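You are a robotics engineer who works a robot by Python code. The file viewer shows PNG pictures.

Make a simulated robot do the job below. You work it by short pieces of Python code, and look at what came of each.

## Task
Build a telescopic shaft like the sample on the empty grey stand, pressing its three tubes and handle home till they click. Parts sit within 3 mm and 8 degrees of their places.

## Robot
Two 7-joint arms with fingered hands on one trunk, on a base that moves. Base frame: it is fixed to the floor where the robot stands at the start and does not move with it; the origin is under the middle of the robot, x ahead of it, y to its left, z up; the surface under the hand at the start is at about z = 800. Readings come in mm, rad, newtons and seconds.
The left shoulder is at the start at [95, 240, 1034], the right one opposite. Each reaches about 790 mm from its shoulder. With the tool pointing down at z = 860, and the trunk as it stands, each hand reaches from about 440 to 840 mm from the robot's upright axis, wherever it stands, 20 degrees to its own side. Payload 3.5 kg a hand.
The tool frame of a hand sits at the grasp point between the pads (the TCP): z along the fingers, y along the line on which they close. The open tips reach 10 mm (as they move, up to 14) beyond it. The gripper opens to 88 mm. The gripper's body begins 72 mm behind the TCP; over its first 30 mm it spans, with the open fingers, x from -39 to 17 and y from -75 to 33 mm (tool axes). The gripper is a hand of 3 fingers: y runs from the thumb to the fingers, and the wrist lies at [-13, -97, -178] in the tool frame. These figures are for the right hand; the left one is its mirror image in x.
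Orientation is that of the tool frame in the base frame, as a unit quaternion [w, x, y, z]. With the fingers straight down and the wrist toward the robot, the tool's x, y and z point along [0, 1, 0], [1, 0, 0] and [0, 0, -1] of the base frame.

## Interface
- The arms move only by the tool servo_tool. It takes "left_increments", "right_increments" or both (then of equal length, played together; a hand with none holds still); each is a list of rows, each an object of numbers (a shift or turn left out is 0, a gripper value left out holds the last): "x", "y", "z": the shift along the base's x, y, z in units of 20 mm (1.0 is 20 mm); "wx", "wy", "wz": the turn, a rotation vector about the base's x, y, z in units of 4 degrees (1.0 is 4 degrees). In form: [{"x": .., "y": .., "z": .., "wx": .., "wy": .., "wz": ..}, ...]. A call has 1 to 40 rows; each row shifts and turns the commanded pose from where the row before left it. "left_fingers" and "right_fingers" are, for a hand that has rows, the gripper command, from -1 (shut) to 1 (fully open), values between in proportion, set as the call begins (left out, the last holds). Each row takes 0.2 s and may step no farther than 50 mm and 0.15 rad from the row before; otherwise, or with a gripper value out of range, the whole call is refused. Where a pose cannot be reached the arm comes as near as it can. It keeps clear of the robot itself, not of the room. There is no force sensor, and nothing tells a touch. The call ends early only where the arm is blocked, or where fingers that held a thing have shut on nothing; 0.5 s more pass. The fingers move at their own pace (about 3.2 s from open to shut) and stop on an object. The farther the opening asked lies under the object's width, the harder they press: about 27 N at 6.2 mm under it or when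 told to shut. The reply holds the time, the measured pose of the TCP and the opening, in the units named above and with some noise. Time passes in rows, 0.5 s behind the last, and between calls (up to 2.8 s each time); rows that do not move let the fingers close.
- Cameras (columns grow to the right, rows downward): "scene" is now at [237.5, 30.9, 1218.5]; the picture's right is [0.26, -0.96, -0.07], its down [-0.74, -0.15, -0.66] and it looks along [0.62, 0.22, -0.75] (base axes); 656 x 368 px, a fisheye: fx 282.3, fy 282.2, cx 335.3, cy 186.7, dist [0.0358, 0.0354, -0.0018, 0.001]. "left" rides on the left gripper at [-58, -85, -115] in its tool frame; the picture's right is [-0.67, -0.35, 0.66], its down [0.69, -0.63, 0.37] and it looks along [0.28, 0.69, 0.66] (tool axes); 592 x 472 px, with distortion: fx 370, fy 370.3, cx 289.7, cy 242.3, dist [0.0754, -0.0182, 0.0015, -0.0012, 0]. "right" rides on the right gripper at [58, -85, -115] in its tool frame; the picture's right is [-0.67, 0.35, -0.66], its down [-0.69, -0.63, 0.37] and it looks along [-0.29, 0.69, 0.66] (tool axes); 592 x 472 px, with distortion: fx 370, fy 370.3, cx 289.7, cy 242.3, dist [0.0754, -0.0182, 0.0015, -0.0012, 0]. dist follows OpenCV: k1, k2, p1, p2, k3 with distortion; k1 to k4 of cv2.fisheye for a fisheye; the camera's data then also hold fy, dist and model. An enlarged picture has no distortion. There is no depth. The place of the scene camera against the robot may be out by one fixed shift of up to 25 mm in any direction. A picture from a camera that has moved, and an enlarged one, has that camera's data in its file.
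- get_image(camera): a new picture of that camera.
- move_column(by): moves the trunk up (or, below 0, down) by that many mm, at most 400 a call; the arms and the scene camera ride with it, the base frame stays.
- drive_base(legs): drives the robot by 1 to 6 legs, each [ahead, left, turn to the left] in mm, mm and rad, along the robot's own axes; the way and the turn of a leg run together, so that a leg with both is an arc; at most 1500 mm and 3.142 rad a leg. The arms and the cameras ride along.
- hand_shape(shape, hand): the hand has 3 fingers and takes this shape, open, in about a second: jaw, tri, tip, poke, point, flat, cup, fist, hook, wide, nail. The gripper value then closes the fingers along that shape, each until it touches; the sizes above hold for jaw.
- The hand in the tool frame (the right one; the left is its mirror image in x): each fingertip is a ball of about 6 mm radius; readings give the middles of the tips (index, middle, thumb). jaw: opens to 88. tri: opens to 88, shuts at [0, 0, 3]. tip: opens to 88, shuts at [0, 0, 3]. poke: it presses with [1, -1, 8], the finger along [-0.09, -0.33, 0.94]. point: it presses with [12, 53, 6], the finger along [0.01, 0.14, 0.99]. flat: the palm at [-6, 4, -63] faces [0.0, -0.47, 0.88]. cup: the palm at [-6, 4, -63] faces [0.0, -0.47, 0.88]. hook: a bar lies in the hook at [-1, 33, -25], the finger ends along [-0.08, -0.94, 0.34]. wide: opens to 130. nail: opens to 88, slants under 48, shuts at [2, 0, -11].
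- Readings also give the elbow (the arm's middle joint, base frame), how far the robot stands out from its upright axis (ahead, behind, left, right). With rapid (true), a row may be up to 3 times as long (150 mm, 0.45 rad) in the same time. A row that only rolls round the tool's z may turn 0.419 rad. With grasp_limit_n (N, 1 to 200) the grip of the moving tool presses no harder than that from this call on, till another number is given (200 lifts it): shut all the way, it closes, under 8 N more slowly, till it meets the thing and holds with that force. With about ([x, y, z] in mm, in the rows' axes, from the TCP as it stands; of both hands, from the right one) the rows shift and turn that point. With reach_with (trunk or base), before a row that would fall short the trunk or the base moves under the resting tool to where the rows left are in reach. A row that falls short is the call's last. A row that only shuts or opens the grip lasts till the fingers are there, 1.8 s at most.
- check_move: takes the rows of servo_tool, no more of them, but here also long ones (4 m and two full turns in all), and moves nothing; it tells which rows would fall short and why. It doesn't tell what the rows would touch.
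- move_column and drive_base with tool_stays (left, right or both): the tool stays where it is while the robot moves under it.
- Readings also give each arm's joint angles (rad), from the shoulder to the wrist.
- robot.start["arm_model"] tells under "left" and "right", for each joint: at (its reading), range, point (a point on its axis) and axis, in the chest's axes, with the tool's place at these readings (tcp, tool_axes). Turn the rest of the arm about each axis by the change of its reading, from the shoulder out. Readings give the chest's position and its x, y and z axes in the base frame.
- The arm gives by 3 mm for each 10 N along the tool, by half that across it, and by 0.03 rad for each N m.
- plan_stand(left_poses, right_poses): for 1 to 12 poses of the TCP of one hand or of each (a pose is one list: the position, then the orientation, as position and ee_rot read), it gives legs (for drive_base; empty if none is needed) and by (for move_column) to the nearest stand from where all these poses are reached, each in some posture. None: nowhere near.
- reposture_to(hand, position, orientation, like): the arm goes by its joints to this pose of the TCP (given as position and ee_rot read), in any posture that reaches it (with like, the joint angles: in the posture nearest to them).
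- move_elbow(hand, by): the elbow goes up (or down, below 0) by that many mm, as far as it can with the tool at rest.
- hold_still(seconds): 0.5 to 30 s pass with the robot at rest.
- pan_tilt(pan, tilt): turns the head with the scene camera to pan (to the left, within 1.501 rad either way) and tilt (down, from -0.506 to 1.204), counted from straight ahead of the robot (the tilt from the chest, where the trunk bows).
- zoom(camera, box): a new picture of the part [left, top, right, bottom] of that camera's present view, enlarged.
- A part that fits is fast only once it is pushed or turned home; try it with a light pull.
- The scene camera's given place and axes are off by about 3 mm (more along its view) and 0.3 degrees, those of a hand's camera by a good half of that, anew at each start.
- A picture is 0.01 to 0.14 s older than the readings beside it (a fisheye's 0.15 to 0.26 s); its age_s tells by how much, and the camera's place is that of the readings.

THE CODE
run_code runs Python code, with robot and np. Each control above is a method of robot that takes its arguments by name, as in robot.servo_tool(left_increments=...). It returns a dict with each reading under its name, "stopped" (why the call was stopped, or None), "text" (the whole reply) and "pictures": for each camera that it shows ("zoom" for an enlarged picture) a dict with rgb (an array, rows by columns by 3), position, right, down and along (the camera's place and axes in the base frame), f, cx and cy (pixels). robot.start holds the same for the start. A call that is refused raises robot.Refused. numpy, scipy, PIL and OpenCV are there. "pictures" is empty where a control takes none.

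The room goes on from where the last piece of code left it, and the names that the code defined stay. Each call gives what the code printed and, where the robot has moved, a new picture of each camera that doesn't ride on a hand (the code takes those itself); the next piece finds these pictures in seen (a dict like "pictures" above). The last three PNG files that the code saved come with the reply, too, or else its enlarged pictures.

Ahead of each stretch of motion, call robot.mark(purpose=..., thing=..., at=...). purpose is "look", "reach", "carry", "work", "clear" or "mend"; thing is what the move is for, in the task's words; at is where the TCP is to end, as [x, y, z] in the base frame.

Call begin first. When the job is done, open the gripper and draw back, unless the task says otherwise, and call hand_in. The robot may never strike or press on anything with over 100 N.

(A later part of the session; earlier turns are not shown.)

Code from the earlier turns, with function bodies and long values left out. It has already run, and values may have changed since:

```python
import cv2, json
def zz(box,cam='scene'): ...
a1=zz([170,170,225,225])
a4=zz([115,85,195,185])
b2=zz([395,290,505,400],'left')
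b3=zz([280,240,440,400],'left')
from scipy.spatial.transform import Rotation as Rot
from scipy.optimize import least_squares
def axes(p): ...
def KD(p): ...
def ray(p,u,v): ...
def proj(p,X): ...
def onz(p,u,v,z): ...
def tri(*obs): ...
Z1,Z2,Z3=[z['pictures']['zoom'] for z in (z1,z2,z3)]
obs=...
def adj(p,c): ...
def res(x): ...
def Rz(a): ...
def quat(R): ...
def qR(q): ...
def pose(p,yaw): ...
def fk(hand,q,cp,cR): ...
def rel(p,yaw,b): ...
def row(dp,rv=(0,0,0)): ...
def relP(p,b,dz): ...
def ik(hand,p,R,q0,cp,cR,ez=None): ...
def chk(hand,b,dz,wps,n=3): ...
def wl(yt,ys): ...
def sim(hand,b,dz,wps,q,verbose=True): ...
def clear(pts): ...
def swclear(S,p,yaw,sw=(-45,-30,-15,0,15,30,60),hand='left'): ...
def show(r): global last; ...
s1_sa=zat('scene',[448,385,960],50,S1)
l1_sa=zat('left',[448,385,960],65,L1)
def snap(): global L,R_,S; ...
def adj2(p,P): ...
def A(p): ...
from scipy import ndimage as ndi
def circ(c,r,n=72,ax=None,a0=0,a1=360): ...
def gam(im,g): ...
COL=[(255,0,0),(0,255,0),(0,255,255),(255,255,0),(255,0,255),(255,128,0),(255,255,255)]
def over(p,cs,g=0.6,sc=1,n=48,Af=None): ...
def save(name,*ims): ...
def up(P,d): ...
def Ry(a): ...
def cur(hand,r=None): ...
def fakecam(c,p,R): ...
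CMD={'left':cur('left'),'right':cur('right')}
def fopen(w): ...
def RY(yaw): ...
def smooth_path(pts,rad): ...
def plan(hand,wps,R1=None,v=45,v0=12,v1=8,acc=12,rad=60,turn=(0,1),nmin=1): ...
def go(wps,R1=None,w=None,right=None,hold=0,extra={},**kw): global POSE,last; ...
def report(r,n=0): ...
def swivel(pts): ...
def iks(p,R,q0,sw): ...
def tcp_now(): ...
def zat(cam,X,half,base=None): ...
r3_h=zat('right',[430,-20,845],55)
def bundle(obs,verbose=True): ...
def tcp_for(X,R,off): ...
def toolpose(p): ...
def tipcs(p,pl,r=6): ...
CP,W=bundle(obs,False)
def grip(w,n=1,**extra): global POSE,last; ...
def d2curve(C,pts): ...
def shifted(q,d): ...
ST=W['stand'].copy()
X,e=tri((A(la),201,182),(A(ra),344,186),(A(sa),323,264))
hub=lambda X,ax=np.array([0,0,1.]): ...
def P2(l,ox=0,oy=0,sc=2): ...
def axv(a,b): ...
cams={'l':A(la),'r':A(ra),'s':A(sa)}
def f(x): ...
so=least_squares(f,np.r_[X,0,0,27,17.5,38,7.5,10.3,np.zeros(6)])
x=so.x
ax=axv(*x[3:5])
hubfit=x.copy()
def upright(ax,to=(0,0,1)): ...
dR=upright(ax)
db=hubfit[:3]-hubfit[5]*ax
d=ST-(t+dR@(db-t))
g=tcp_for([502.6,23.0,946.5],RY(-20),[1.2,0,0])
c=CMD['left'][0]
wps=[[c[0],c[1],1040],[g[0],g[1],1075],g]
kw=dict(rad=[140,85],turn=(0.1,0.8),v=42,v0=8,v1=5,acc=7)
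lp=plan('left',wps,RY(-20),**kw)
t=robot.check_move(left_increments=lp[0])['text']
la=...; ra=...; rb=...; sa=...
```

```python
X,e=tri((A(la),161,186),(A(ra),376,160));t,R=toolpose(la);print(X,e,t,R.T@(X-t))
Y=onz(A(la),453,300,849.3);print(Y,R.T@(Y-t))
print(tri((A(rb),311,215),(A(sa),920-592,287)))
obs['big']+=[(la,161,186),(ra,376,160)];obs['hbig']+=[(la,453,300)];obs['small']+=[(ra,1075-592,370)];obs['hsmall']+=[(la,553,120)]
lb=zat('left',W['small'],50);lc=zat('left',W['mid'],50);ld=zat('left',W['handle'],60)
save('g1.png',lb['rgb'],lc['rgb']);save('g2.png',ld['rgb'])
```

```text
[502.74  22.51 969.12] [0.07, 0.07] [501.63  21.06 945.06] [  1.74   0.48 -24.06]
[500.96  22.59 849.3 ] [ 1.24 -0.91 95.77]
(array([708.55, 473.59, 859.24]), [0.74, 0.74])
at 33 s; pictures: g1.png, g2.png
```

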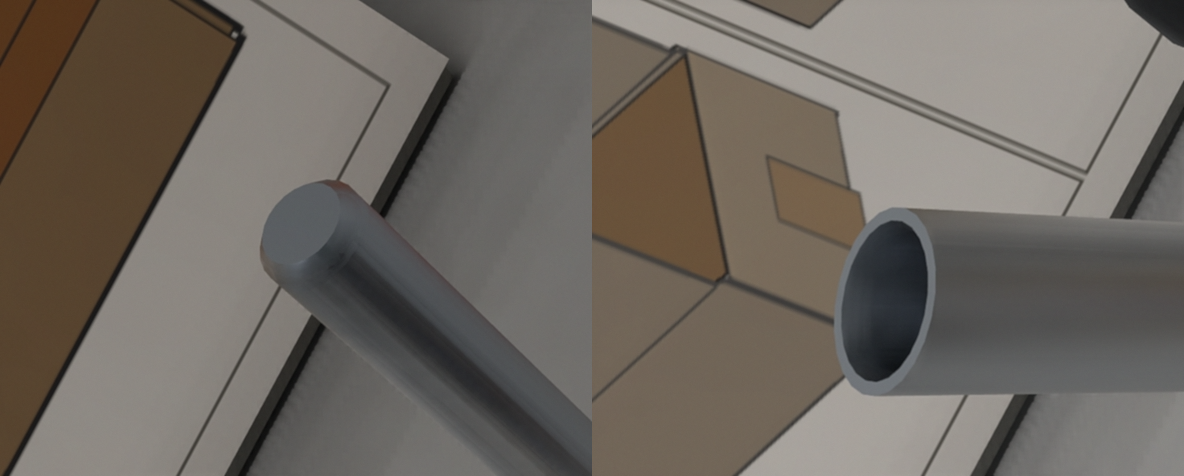

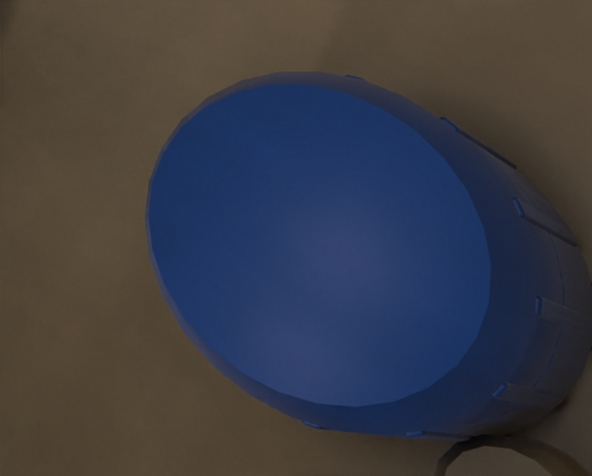

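```python
obs['small']+=[(lb,302,223.5)];obs['mid']+=[(lc,885-592,301)];obs['handle']+=[(ld,320,245)]
l10_small,l10_mid,l10_handle=lb,lc,ld
robot.mark(purpose='reach',thing='thick tube',at=[float(v) for v in CMD['left'][0]])
r=grip(0,grasp_limit_n=7)
la=zat('left',[502.6,23,925],150);ra=zat('right',[502.6,23,940],55)
save('g1.png',gam(la['rgb'],.7),gam(ra['rgb'],.7))
CP,W=bundle(obs)
save('g2.png',over(ld,[(W['handle'],13.5)]),over(r3_h,[(W['handle'],13.5),(up(W['handle'],-10),15.3),(up(W['handle'],-40),14.5)]))
save('g3.png',over(lb,[(W['small'],2.7),(up(W['small'],-2),3.6)]),over(lc,[(W['mid'],5.2),(W['mid'],4.5)]))
```

```text
[11] t=34.8 rows=1 stop=None tcp=[502.   22.5 946.4] err=[-0.19  0.63 -0.1 ] rerr=[-0.16  0.03 -0.11] w=7.0
    tips [[-4.4, 8.1, 3.3], [8.8, 7.1, 3.1], [0.0, -13.8, 3.0]] elbow [418.2, 303.5, 1290.0] q [1.48, 0.452, -1.876, 1.45, 1.1, -1.138, 2.152] chest [-15.0, 211.9, 1307.6]
rms 0.8062076383707747 max 4.8089867096798145
s [ 0.17 -0.8  -0.74  0.06  0.04 -0.36] [1.97 1.89 3.09 0.09 0.1  0.09]
l [ 1.36 -0.39  0.7  -0.05  0.06  0.11] [0.82 0.86 1.   0.09 0.08 0.08]
r [ 0.07 -0.99 -1.17 -0.15  0.07 -0.12] [0.92 0.8  0.92 0.09 0.08 0.08]
sh [-9.37 -3.2   9.04] [2.7  2.36 2.77]
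odo [-0.85 -0.02 -0.01] [0.66 0.73 0.06]
('l', 0) [-0.02 -0.09 -0.01  0.01  0.02 -0.01]
('l', 1) [-0.05 -0.38 -0.12 -0.05  0.01 -0.02]
('l', 2) [ 0.59  1.48  1.1  -0.08  0.2   0.17]
('l', 3) [-0.3   0.49  0.69  0.02  0.    0.03]
('l', 4) [-0.   -0.4  -0.03 -0.01  0.   -0.01]
('l', 10) [ 0.48  0.17 -0.73  0.02 -0.05 -0.01]
('r', 0) [-0.17  0.15  0.23  0.04 -0.04  0.01]
('r', 1) [ 0.28 -0.22  0.18 -0.04  0.   -0.01]
('r', 2) [ 0.93  1.65  0.73 -0.13  0.17 -0.07]
('r', 3) [ 0.12  0.19 -0.27 -0.03  0.03 -0.01]
('r', 10) [-0.11 -0.04 -0.04  0.    0.01  0.  ]
('s', 0) [ 0.23  0.97 -0.35  0.04 -0.04  0.03]
('s', 1) [-0.42  0.37  0.31  0.04  0.03  0.04]
('s', 2) [-2.65 -5.98  0.07  0.15 -0.06 -0.04]
('s', 3) [-0.27 -1.23  0.07 -0.12  0.03 -0.07]
mid [501.14  82.25 969.21] [0.94 0.92 1.08]
big [502.15  22.21 969.24] [0.92 0.9  1.09]
small [498.89 -35.37 968.79] [0.92 0.86 1.08]
runner [417.51  54.77 875.94] [0.89 0.87 1.16]
hub [428.54 -43.94 859.08] [0.9  0.82 1.14]
peg [427.39  21.18 834.31] [0.91 0.86 1.18]
pegs [426.03  85.97 831.49] [1.   0.92 1.45]
stand [705.95 469.84 834.2 ] [1.68 1.6  1.65]
sbig [445.03 382.61 991.3 ] [1.23 1.23 1.29]
srun [446.02 383.27 915.22] [1.23 1.24 1.35]
handle [444.06   8.93 861.72] [0.9  0.86 1.15]
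hmid [499.79  82.25 851.18] [1.02 0.95 1.33]
hbig [501.3   22.64 850.05] [1.   0.91 1.27]
hsmall [502.16 -36.9  850.74] [1.02 0.89 1.29]
at 35 s; pictures: scene, g1.png, g2.png, g3.png
```

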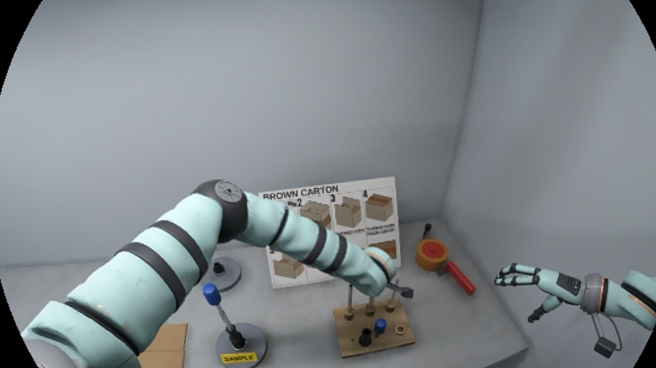

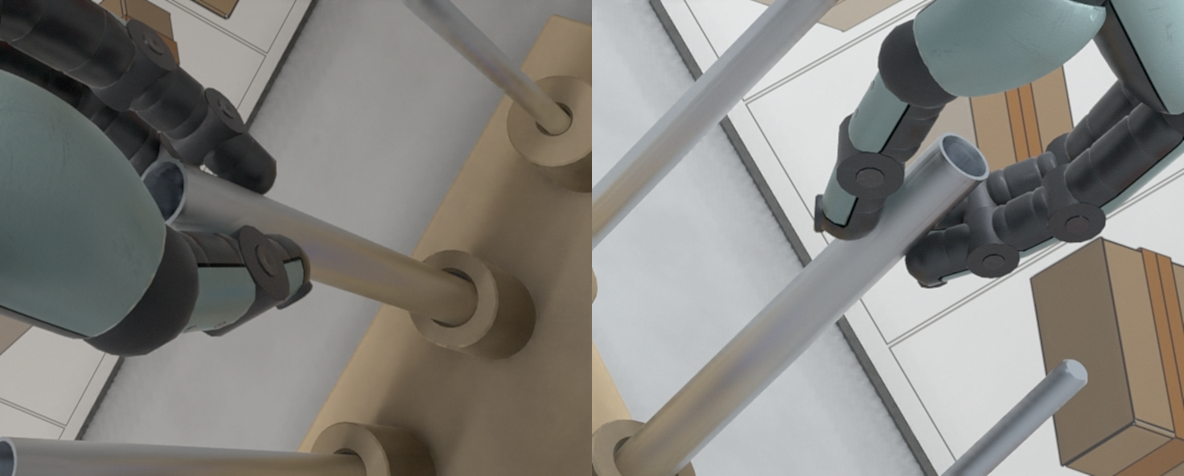

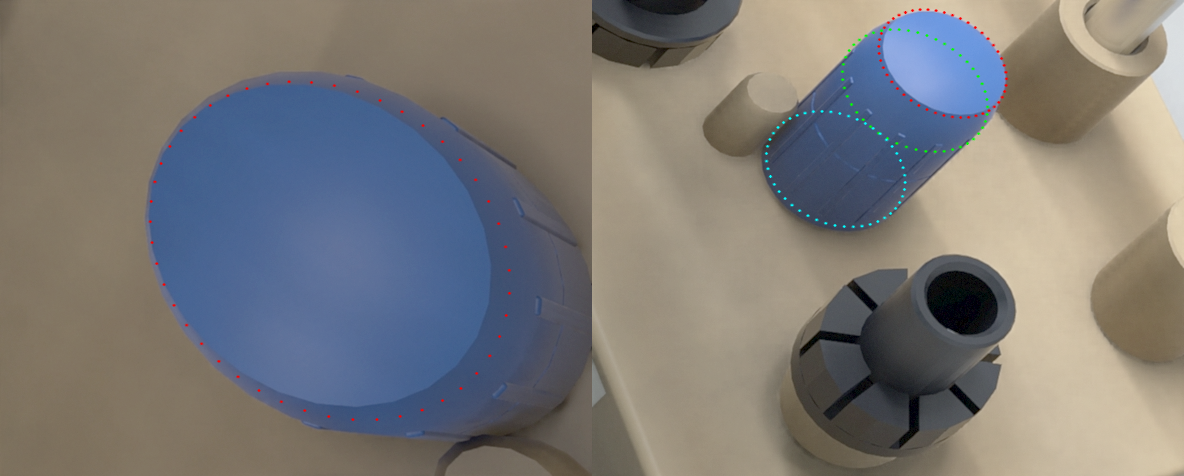

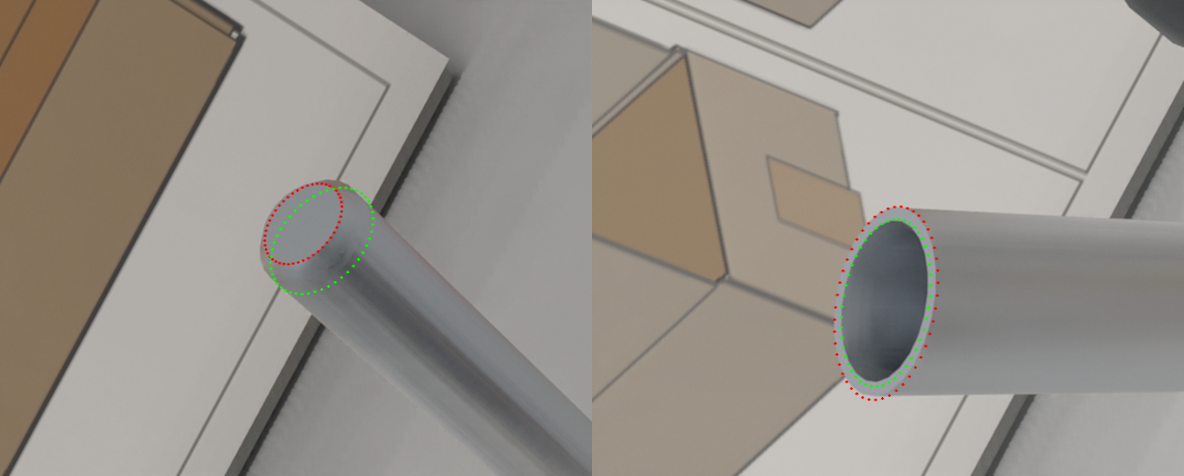

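```python
ST=W['stand'].copy()
g=tcp_for([706.3,470.5,997],RY(-20),[1.5,-1,0]);c=CMD['left'][0]
wps=[[c[0],c[1],1040],[570,75,1050],[g[0]-8,g[1],1050],g]
kw=dict(rad=[45,45,50],v=40,v0=7,v1=6,acc=6)
lp=plan('left',wps,RY(-20),**kw);t=robot.check_move(left_increments=lp[0])['text'];print(len(lp[0]),t)
def look(z,zl=None):
    global la,lb,ra,sa
    la=zat('left',[706,470,z+50],125);lb=zat('left',[706,470,z+3],50);ra=zat('right',[706,470,z+35],50);sa=zat('scene',[706,470,z+35],32)
    save('g1.png',gam(la['rgb'],.7),gam(lb['rgb'],.7));save('g2.png',gam(ra['rgb'],.8),gam(sa['rgb'],.7))
if t.startswith('every'):
    robot.mark(purpose='carry',thing='thick tube',at=[float(g[0]),float(g[1]),968])
    r=go(wps,RY(-20),hold=1,**kw);snap();look(862)
```

```text
21 every row is in reach
left fingertips at the last pose, as now bent (base frame): [[712.0, 462.0, 994.0], [716.0, 475.0, 994.0], [694.0, 474.0, 994.0]]
[12] t=40.2 rows=22 stop=None tcp=[706.8 469.4 996.7] err=[ 0.07  0.65 -0.3 ] rerr=[ 0.23 -0.12 -0.27] w=7.6
    tips [[-4.8, 7.1, 3.1], [8.8, 7.1, 3.1], [0.7, -12.4, 2.1]] elbow [384.7, 579.3, 1334.1] q [1.23, 1.386, -1.829, 1.223, 2.011, -0.361, 0.155] chest [-13.9, 214.8, 1305.3]
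at 40 s; pictures: scene, h.png, g1.png, g2.png
```

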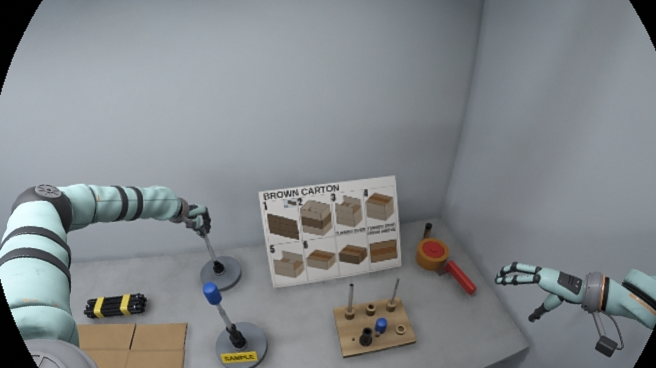

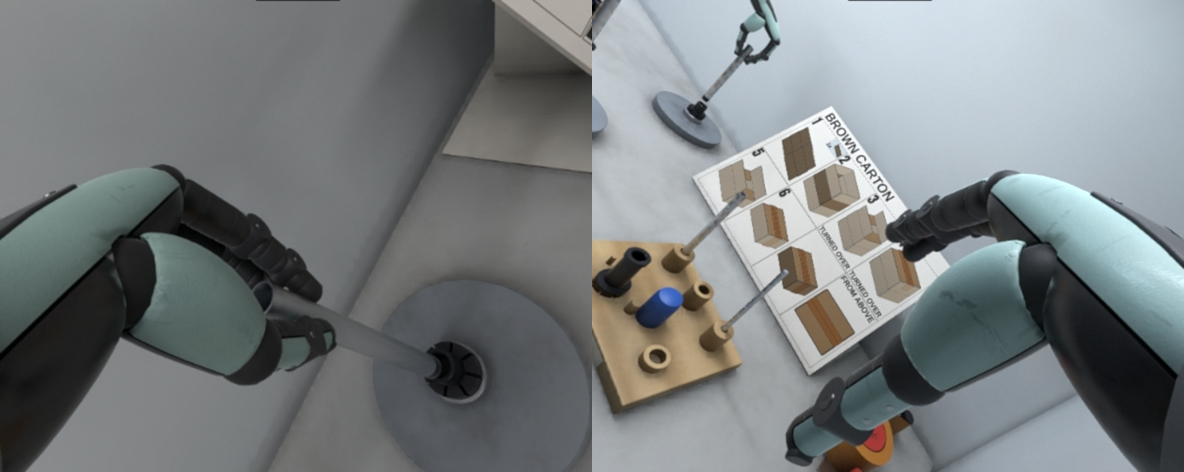

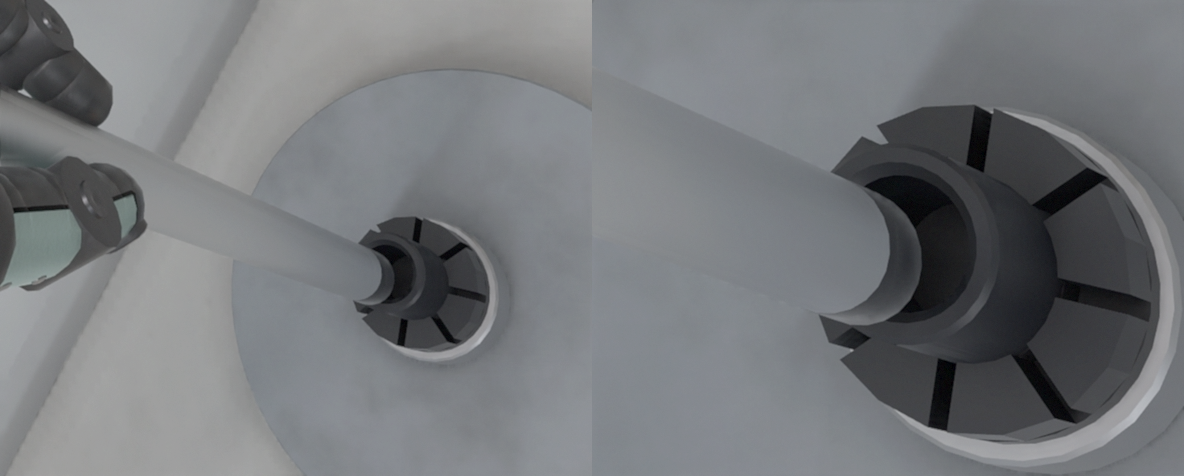

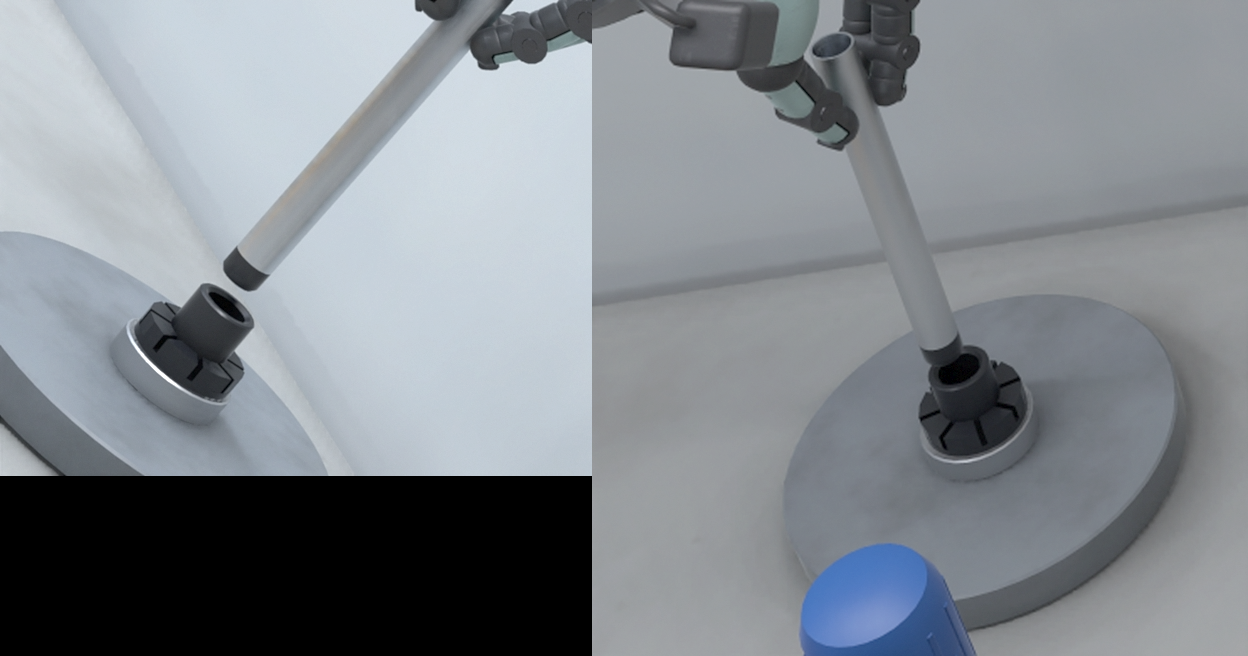

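```python
def near_az(q,c):
    d=q['position']-c;return np.degrees(np.arctan2(d[1],d[0]))
def sil(q,B,ax,r,h0,h1,side,n=20):
    d=q['position']-B;d=d-(d@ax)*ax;D=np.linalg.norm(d);d/=D;e=np.cross(ax,d)
    return B+r*(r/D*d+side*np.sqrt(1-(r/D)**2)*e)+np.linspace(h0,h1,n)[:,None]*ax
def arc(q,c,r,ax,a0,a1,n=16):
    az=near_az(q,c);return circ(c,r,n,ax,az+a0,az+a1)
def snap_edges(p,uv,w,sig=1.2,pol=0):
    key=('sm',sig)
    if key not in p: p[key]=[ndi.gaussian_filter(255*(p['rgb'][...,i]/255.)**.6,sig) for i in range(3)]
    T=np.gradient(uv,axis=0);T/=np.linalg.norm(T,axis=1)[:,None];N=np.c_[-T[:,1],T[:,0]]
    ss=np.arange(-w,w+.01,.25);Q=uv[:,None]+ss[None,:,None]*N[:,None];H,Wd=p['rgb'].shape[:2]
    G=np.array([np.gradient(ndi.map_coordinates(c,[Q[...,1],Q[...,0]],order=3,mode='nearest',prefilter=False),axis=1)*4 for c in p[key]])
    M=np.sqrt((G**2).mean(0)) if pol==0 else pol*G.mean(0)
    i=M.argmax(1);k=np.arange(len(uv))
    ok=(i>0)&(i<len(ss)-1)&(uv[:,0]>w)&(uv[:,0]<Wd-w)&(uv[:,1]>w)&(uv[:,1]<H-w)&(M[k,i]>1.0)
    return Q[k,i],N,ok
def efit(model,x0,prior=None,ws=(6,4,2.5),verbose=True):
    x=np.array(x0,float)
    for w in ws:
        cur_=model(x);sn=[snap_edges(p,uv,w) for p,uv in cur_]
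        def f(x):
            r=[(((uv-Q)*N).sum(1))[ok] for (p,uv),(Q,N,ok) in zip(model(x),sn)]
            if prior: r.append(prior(x))
            return np.concatenate(r)
        so=least_squares(f,x,loss='soft_l1',f_scale=0.4);x=so.x
    if verbose: print('n',len(so.fun),'median res',np.median(np.abs(so.fun)).round(2),[int(o.sum()) for _,_,o in sn])
    return x
def drawfit(items,p,g=.7,sc=1):
    im=cv2.resize(gam(p['rgb'],g),None,fx=sc,fy=sc,interpolation=cv2.INTER_CUBIC)
    for i,(q,uv) in enumerate(items):
        if q is p:
            for u,v in (uv+.5)*sc-.5:
                if abs(u)<5000 and abs(v)<5000: cv2.circle(im,(int(u*16),int(v*16)),10,COL[i%7],-1,cv2.LINE_AA,4)
    return im
def tube_model(pics,T,target,hmax):
    Aq=[A(p) for p in pics]
    def model(x):
        B=x[:3];ax=axv(x[3]/100,x[4]/100);r=x[5];out=[]
        for p,q in zip(pics,Aq):
            i='lrs'.index(p['cam']);q=shifted(q,x[6+2*i:8+2*i]*q['f']/2000)
            cs=[sil(q,B,ax,r,4,hmax[p['cam']],sd) for sd in(1,-1)]+[arc(q,B,r,ax,-70,70)]+target(q,T,x[12:],p['cam'])
            out+=[(p,proj(q,c)) for c in cs]
        return out
    return model
def hub_target(q,T,y,cam):
    # bore's near lip, neck silhouettes, stand's disc
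    cs=[arc(q,T,y[0],None,-65,65)]+[sil(q,T,np.array([0,0,1.]),y[1],-9,-1.5,sd,8) for sd in (1,-1) if cam=='r']
    if cam=='l': cs=[arc(q,up(T,-1.2),y[2],None,-100,100)]
    cs+=[arc(q,up(T,y[3]),y[4],None,100,155),arc(q,up(T,y[3]),y[4],None,-155,-100)]
    return cs
T=up(ST,27)
sh=[(np.array(uv)-proj(A(p),T)[0])*2000/p['f'] for p,uv in((lb,(893-592,243)),(ra,(228,305)),(sa,(959-592,369)))];print(sh)
B,e=tri(*[(shifted(A(p),s_*p['f']/2000),*uv) for (p,uv),s_ in zip(((lb,(820-592,243)),(ra,(254,261)),(sa,(940-592,337))),sh)]);print(B-T,e)
m=tube_model([la,lb,ra,sa],T,hub_target,{'l':95,'r':100,'s':85})
x=efit(m,np.r_[B,0,0,6.5,np.ravel(sh),8.2,10.2,7.2,-39,69.5],prior=lambda x:(x[12:]-[8.2,10.2,7.2,-39,69.5])/[.3,.3,.3,1,.5],ws=(9,6,4,2.5))
print('B-T',x[:3]-T,'tilt deg',np.degrees(x[3:5]/100),'r',x[5],x[6:12],x[12:])
it=m(x);save('g1.png',drawfit(it,la),drawfit(it,lb));save('g2.png',drawfit(it,ra),drawfit(it,sa))
```

```text
[array([-11.87,  -1.79]), array([-1.39, -4.2 ]), array([-5.27, -1.53])]
[-1.41  2.02 19.02] [0.21, 0.24, 0.43]
n 352 median res 0.29 [20, 15, 14, 15, 16, 13, 11, 2, 15, 14, 0, 0, 20, 20, 16, 16, 8, 8, 11, 14, 19, 19, 15, 15, 15, 16]
B-T [-1.68  1.84 19.52] tilt deg [ 0.3 -0.9] r 6.711267045985746 [-9.86  0.48 -1.49 -4.98 -7.54 -3.58] [  8.08  10.27   7.62 -40.01  69.01]
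at 40 s; pictures: g1.png, g2.png
```

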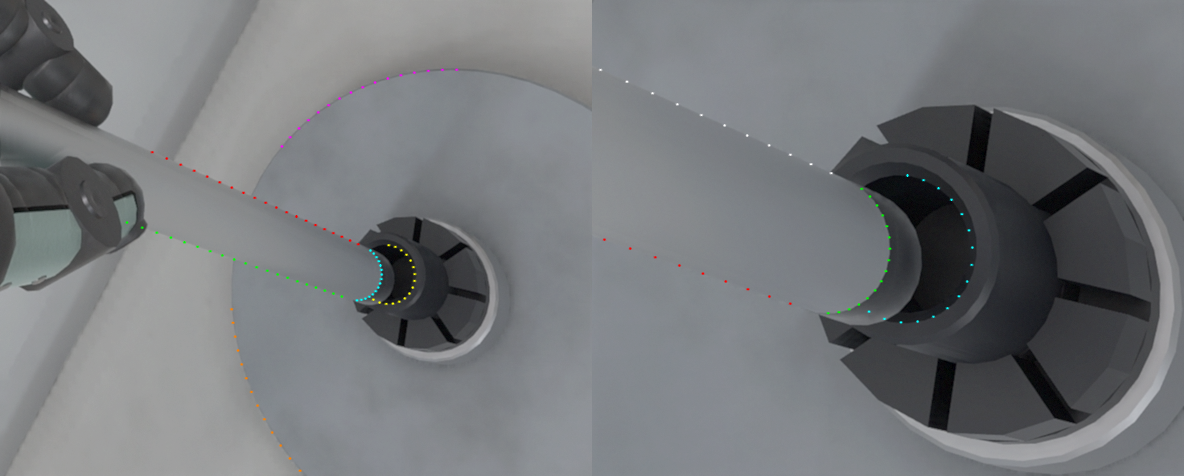

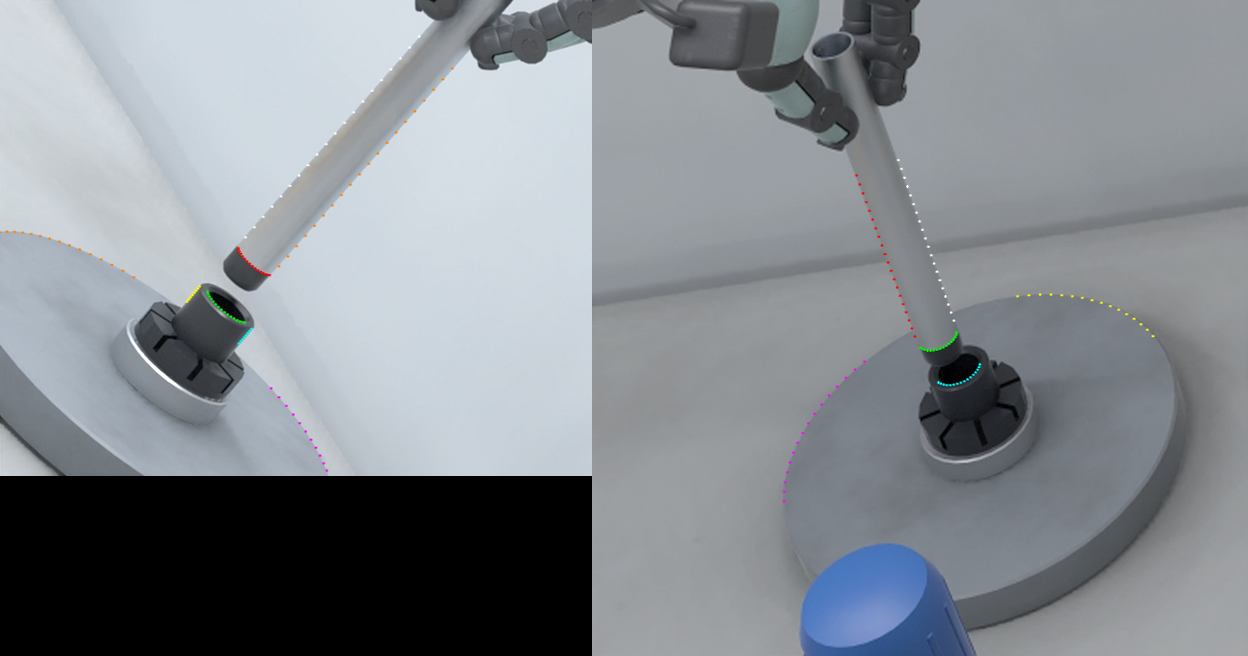

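```python
c=CMD['left'][0];d=np.array([1.6,-2.0,0])
robot.mark(purpose='carry',thing='thick tube',at=[float(v) for v in c+d+[0,0,-28]])
r=go([c+d+[0,0,-4],c+d+[0,0,-28]],v=5,v0=4,v1=3,acc=1,rad=1.5)
def look2(z,zt):
    global la,lb,ra,sa
    la=zat('left',[706,470,zt-35],125);lb=zat('left',[706,470,z+3],50);ra=zat('right',[706,470,(z+zt)/2],55);sa=zat('scene',[706,470,(z+zt)/2-15],32)
    save('g1.png',gam(la['rgb'],.7),gam(lb['rgb'],.7));save('g2.png',gam(ra['rgb'],.8),gam(sa['rgb'],.7))
look2(850,992)
```

```text
[13] t=41.9 rows=7 stop=None tcp=[707.7 466.6 969. ] err=[-0.63 -0.15  0.  ] rerr=[ 0.07 -0.09 -0.2 ] w=7.6
    tips [[-4.8, 7.1, 3.1], [8.8, 7.1, 3.1], [0.7, -12.4, 2.1]] elbow [390.0, 569.5, 1311.2] q [1.152, 1.325, -1.785, 1.154, 2.035, -0.328, 0.101] chest [-14.0, 215.0, 1305.3]
at 42 s; pictures: scene, g1.png, g2.png
```

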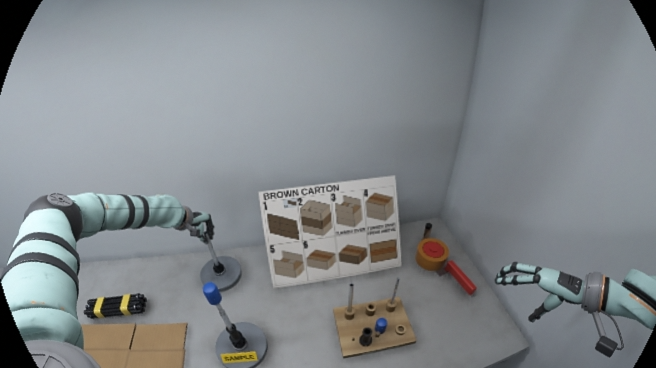

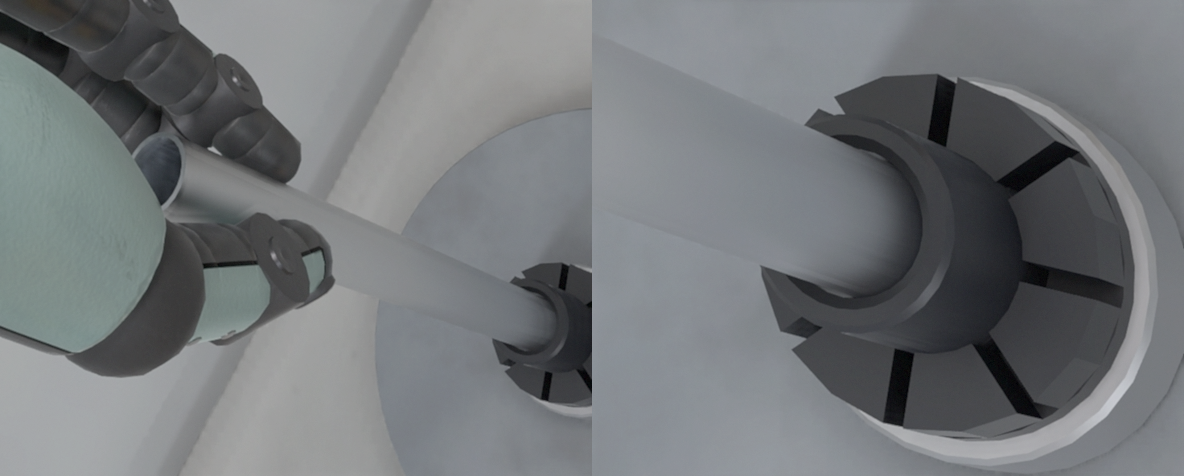

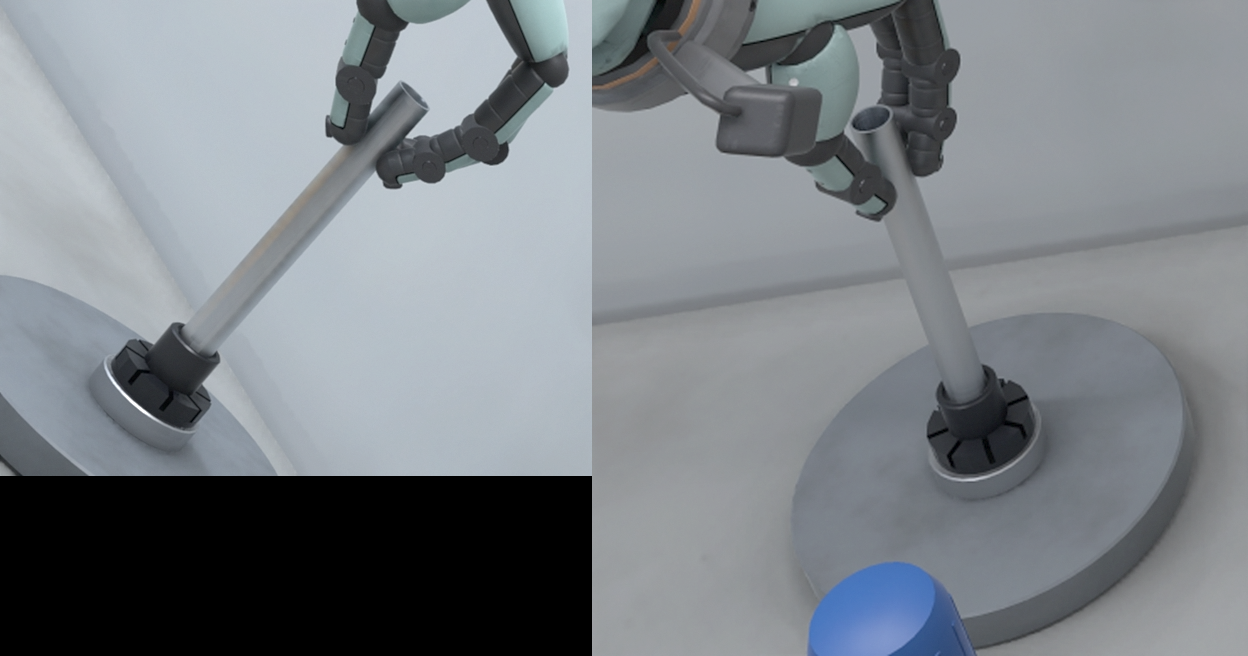

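```python
ZU=np.array([0,0,1.])
def stand_curves(q,S_):
    return [arc(q,up(S_,-13),69.0,None,100,155),arc(q,up(S_,-13),69.0,None,-155,-100),arc(q,up(S_,-12.3),20,None,-70,70)]+[sil(q,S_,ZU,20,-10,-2,sd,5) for sd in(1,-1)]
def reg(p,S_=None,x0=(0,0),ws=(10,6,4,2.5)):
    S_=ST if S_ is None else S_;q=A(p)
    x=efit(lambda x:[(p,proj(shifted(q,x),c)) for c in stand_curves(q,S_)],x0,ws=ws,verbose=False)
    return shifted(q,x),x
qr,xr=reg(ra);qs,xs=reg(sa,x0=(-7,-3));print(xr,xs)
X,e=tri((qr,414,96),(qs,279,120));print('top',X-ST,e)
X,e=tri((qr,414,96),(qs,279,120),(A(la),157,171));print('top',X-ST,e)
# sample: stand position from several views
pp=[Z1,s1_sa,b2,l1_sa,a1]
def m(x): return [(p,proj(A(p),c)) for p in pp for c in stand_curves(A(p),x)]
SS=efit(m,[446.5,383.5,834.2],ws=(8,5,3));print('sample stand',SS,'big top',W['sbig']-SS,'runner top',W['srun']-SS)
def onaxis(q,u,v,c):
    o,d=ray(q,u,v);t=((np.array(c[:2])-o[:2])@d[:2])/(d[:2]@d[:2]);return o+t*d
print('mid top',onaxis(A(a4),355.5,341,W['sbig'])-SS,'big',onaxis(A(a4),438,450,W['sbig'])-SS)
print('handle top edge',tri((A(a4),194,129),(A(b3),142,141),(A(l1_sa),731-592,168)))
c0=np.r_[W['sbig'][:2]+[-.7,-.5],SS[2]]
cs=[(up(c0,157),6.6),(up(c0,192),5),(up(c0,207),14.8),(up(c0,247),12.8)]
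it=m(SS);save('g1.png',drawfit(it,Z1),drawfit(it,b2));save('g2.png',over(a4,cs),over(b3,cs))
```

```text
[-1.82 -5.07] [-8.53 -4.14]
top [  2.78  -0.86 158.03] [0.08, 0.08]
top [  1.99  -1.84 158.54] [0.16, 0.66, 0.58]
n 217 median res 0.84 [16, 12, 5, 2, 2, 16, 16, 9, 2, 5, 13, 12, 8, 5, 0, 16, 15, 8, 5, 5, 14, 9, 16, 4, 2]
sample stand [446.16 383.34 834.06] big top [ -1.14  -0.73 157.24] runner top [-0.15 -0.06 81.16]
mid top [ -1.37  -0.59 192.48] big [ -1.35  -0.6  157.03]
handle top edge (array([ 445.02,  383.2 , 1083.11]), [0.19, 0.31, 0.29])
at 42 s; pictures: g1.png, g2.png
```

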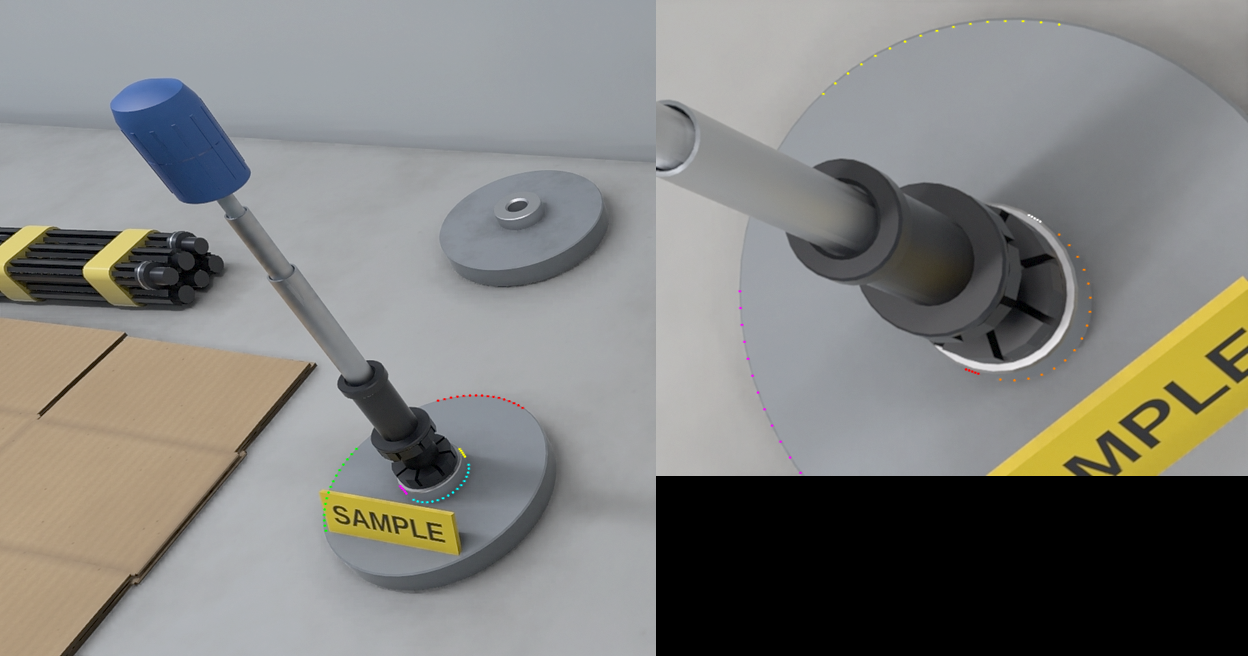

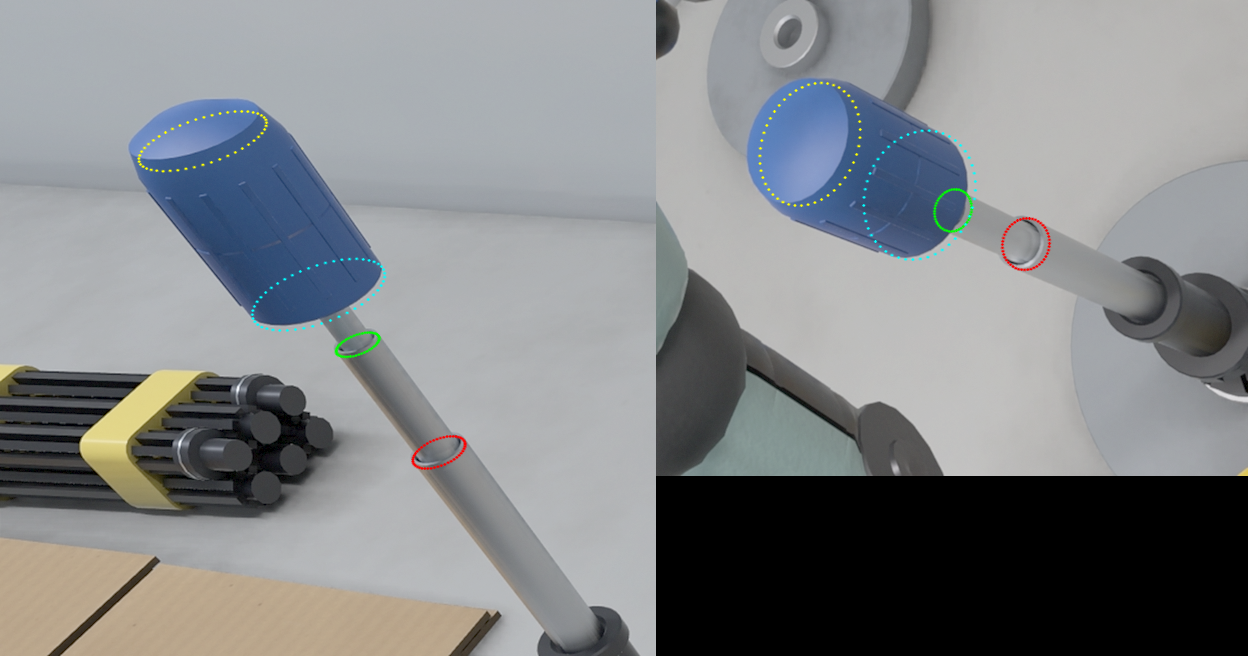

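```python
c=CMD['left'][0];g=c+[-1.2,1.2,-7.5]
robot.mark(purpose='work',thing='thick tube',at=[float(v) for v in g])
r=go([g],v=2,v0=1.5,v1=1.5,acc=1,w=0,extra={'grasp_limit_n':15})
look2(850,992)
```

```text
[14] t=43.0 rows=4 stop=None tcp=[708.  468.7 965.1] err=[0.87 0.75 3.6 ] rerr=[ 0.2  -0.28 -0.2 ] w=6.4
    tips [[-4.1, 5.8, 2.2], [9.8, 6.8, 1.2], [-0.6, -11.3, 2.3]] elbow [387.8, 566.7, 1309.1] q [1.138, 1.318, -1.777, 1.145, 2.035, -0.319, 0.091] chest [-14.7, 214.8, 1305.1]
at 43 s; pictures: scene, g1.png, g2.png
```

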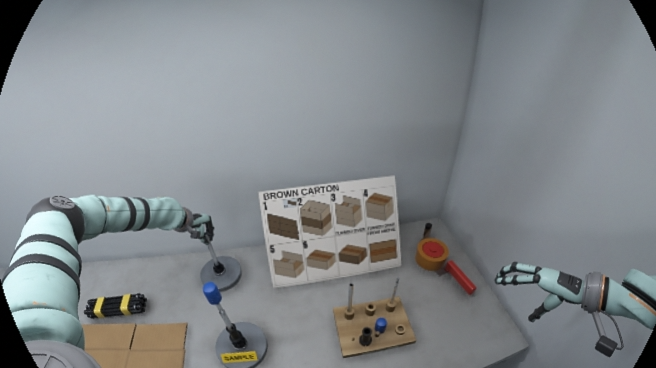

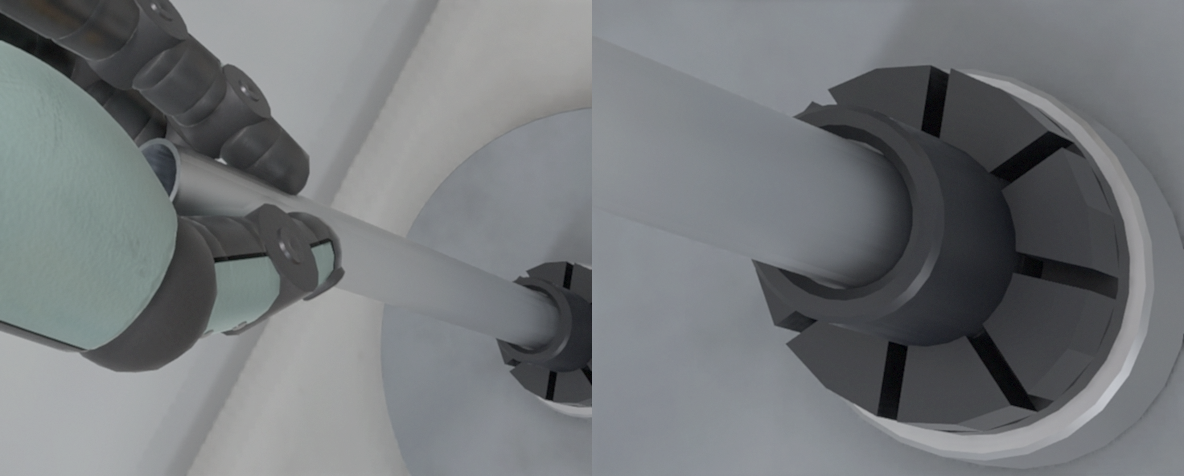

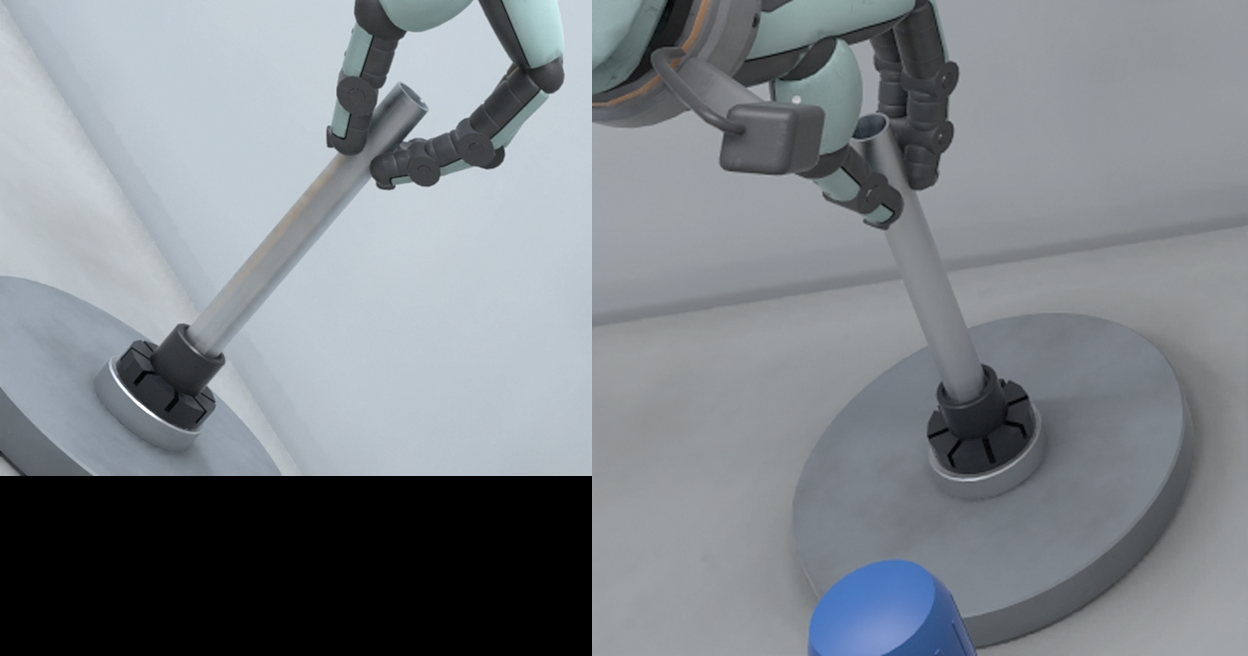

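```python
qr,xr=reg(ra);qs,xs=reg(sa,x0=(-7,-3));print(xr,xs)
X,e=tri((qr,413.5,97),(qs,278,126.5));print('top',X-ST,e)
print(toolpose(la)[0])
```

```text
[ 0.4  -5.01] [-8.35 -4.05]
top [  1.32  -0.52 156.78] [0.24, 0.24]
[708.14 466.26 964.14]
at 43 s; pictures: none, as the robot has not moved
```

```python
prev=(la,lb,ra,sa)
c=CMD['left'][0];g=c+[0,0,9]
robot.mark(purpose='work',thing='thick tube',at=[float(v) for v in g])
r=go([g],v=3,v0=3,v1=3,acc=1)
look2(850,992)
rb=zat('right',[706,470,850],30);save('g3.png',gam(rb['rgb'],.7))
```

```text
[15] t=44.0 rows=3 stop=None tcp=[706.5 468.6 969.7] err=[-0.63  0.65 -0.8 ] rerr=[ 0.07 -0.09 -0.27] w=5.9
    tips [[-5.1, 5.9, 2.3], [9.2, 6.4, 2.8], [-0.2, -11.4, 2.2]] elbow [387.1, 571.5, 1310.7] q [1.154, 1.332, -1.785, 1.162, 2.023, -0.326, 0.112] chest [-12.8, 213.0, 1306.1]
at 44 s; pictures: scene, g1.png, g2.png, g3.png
```

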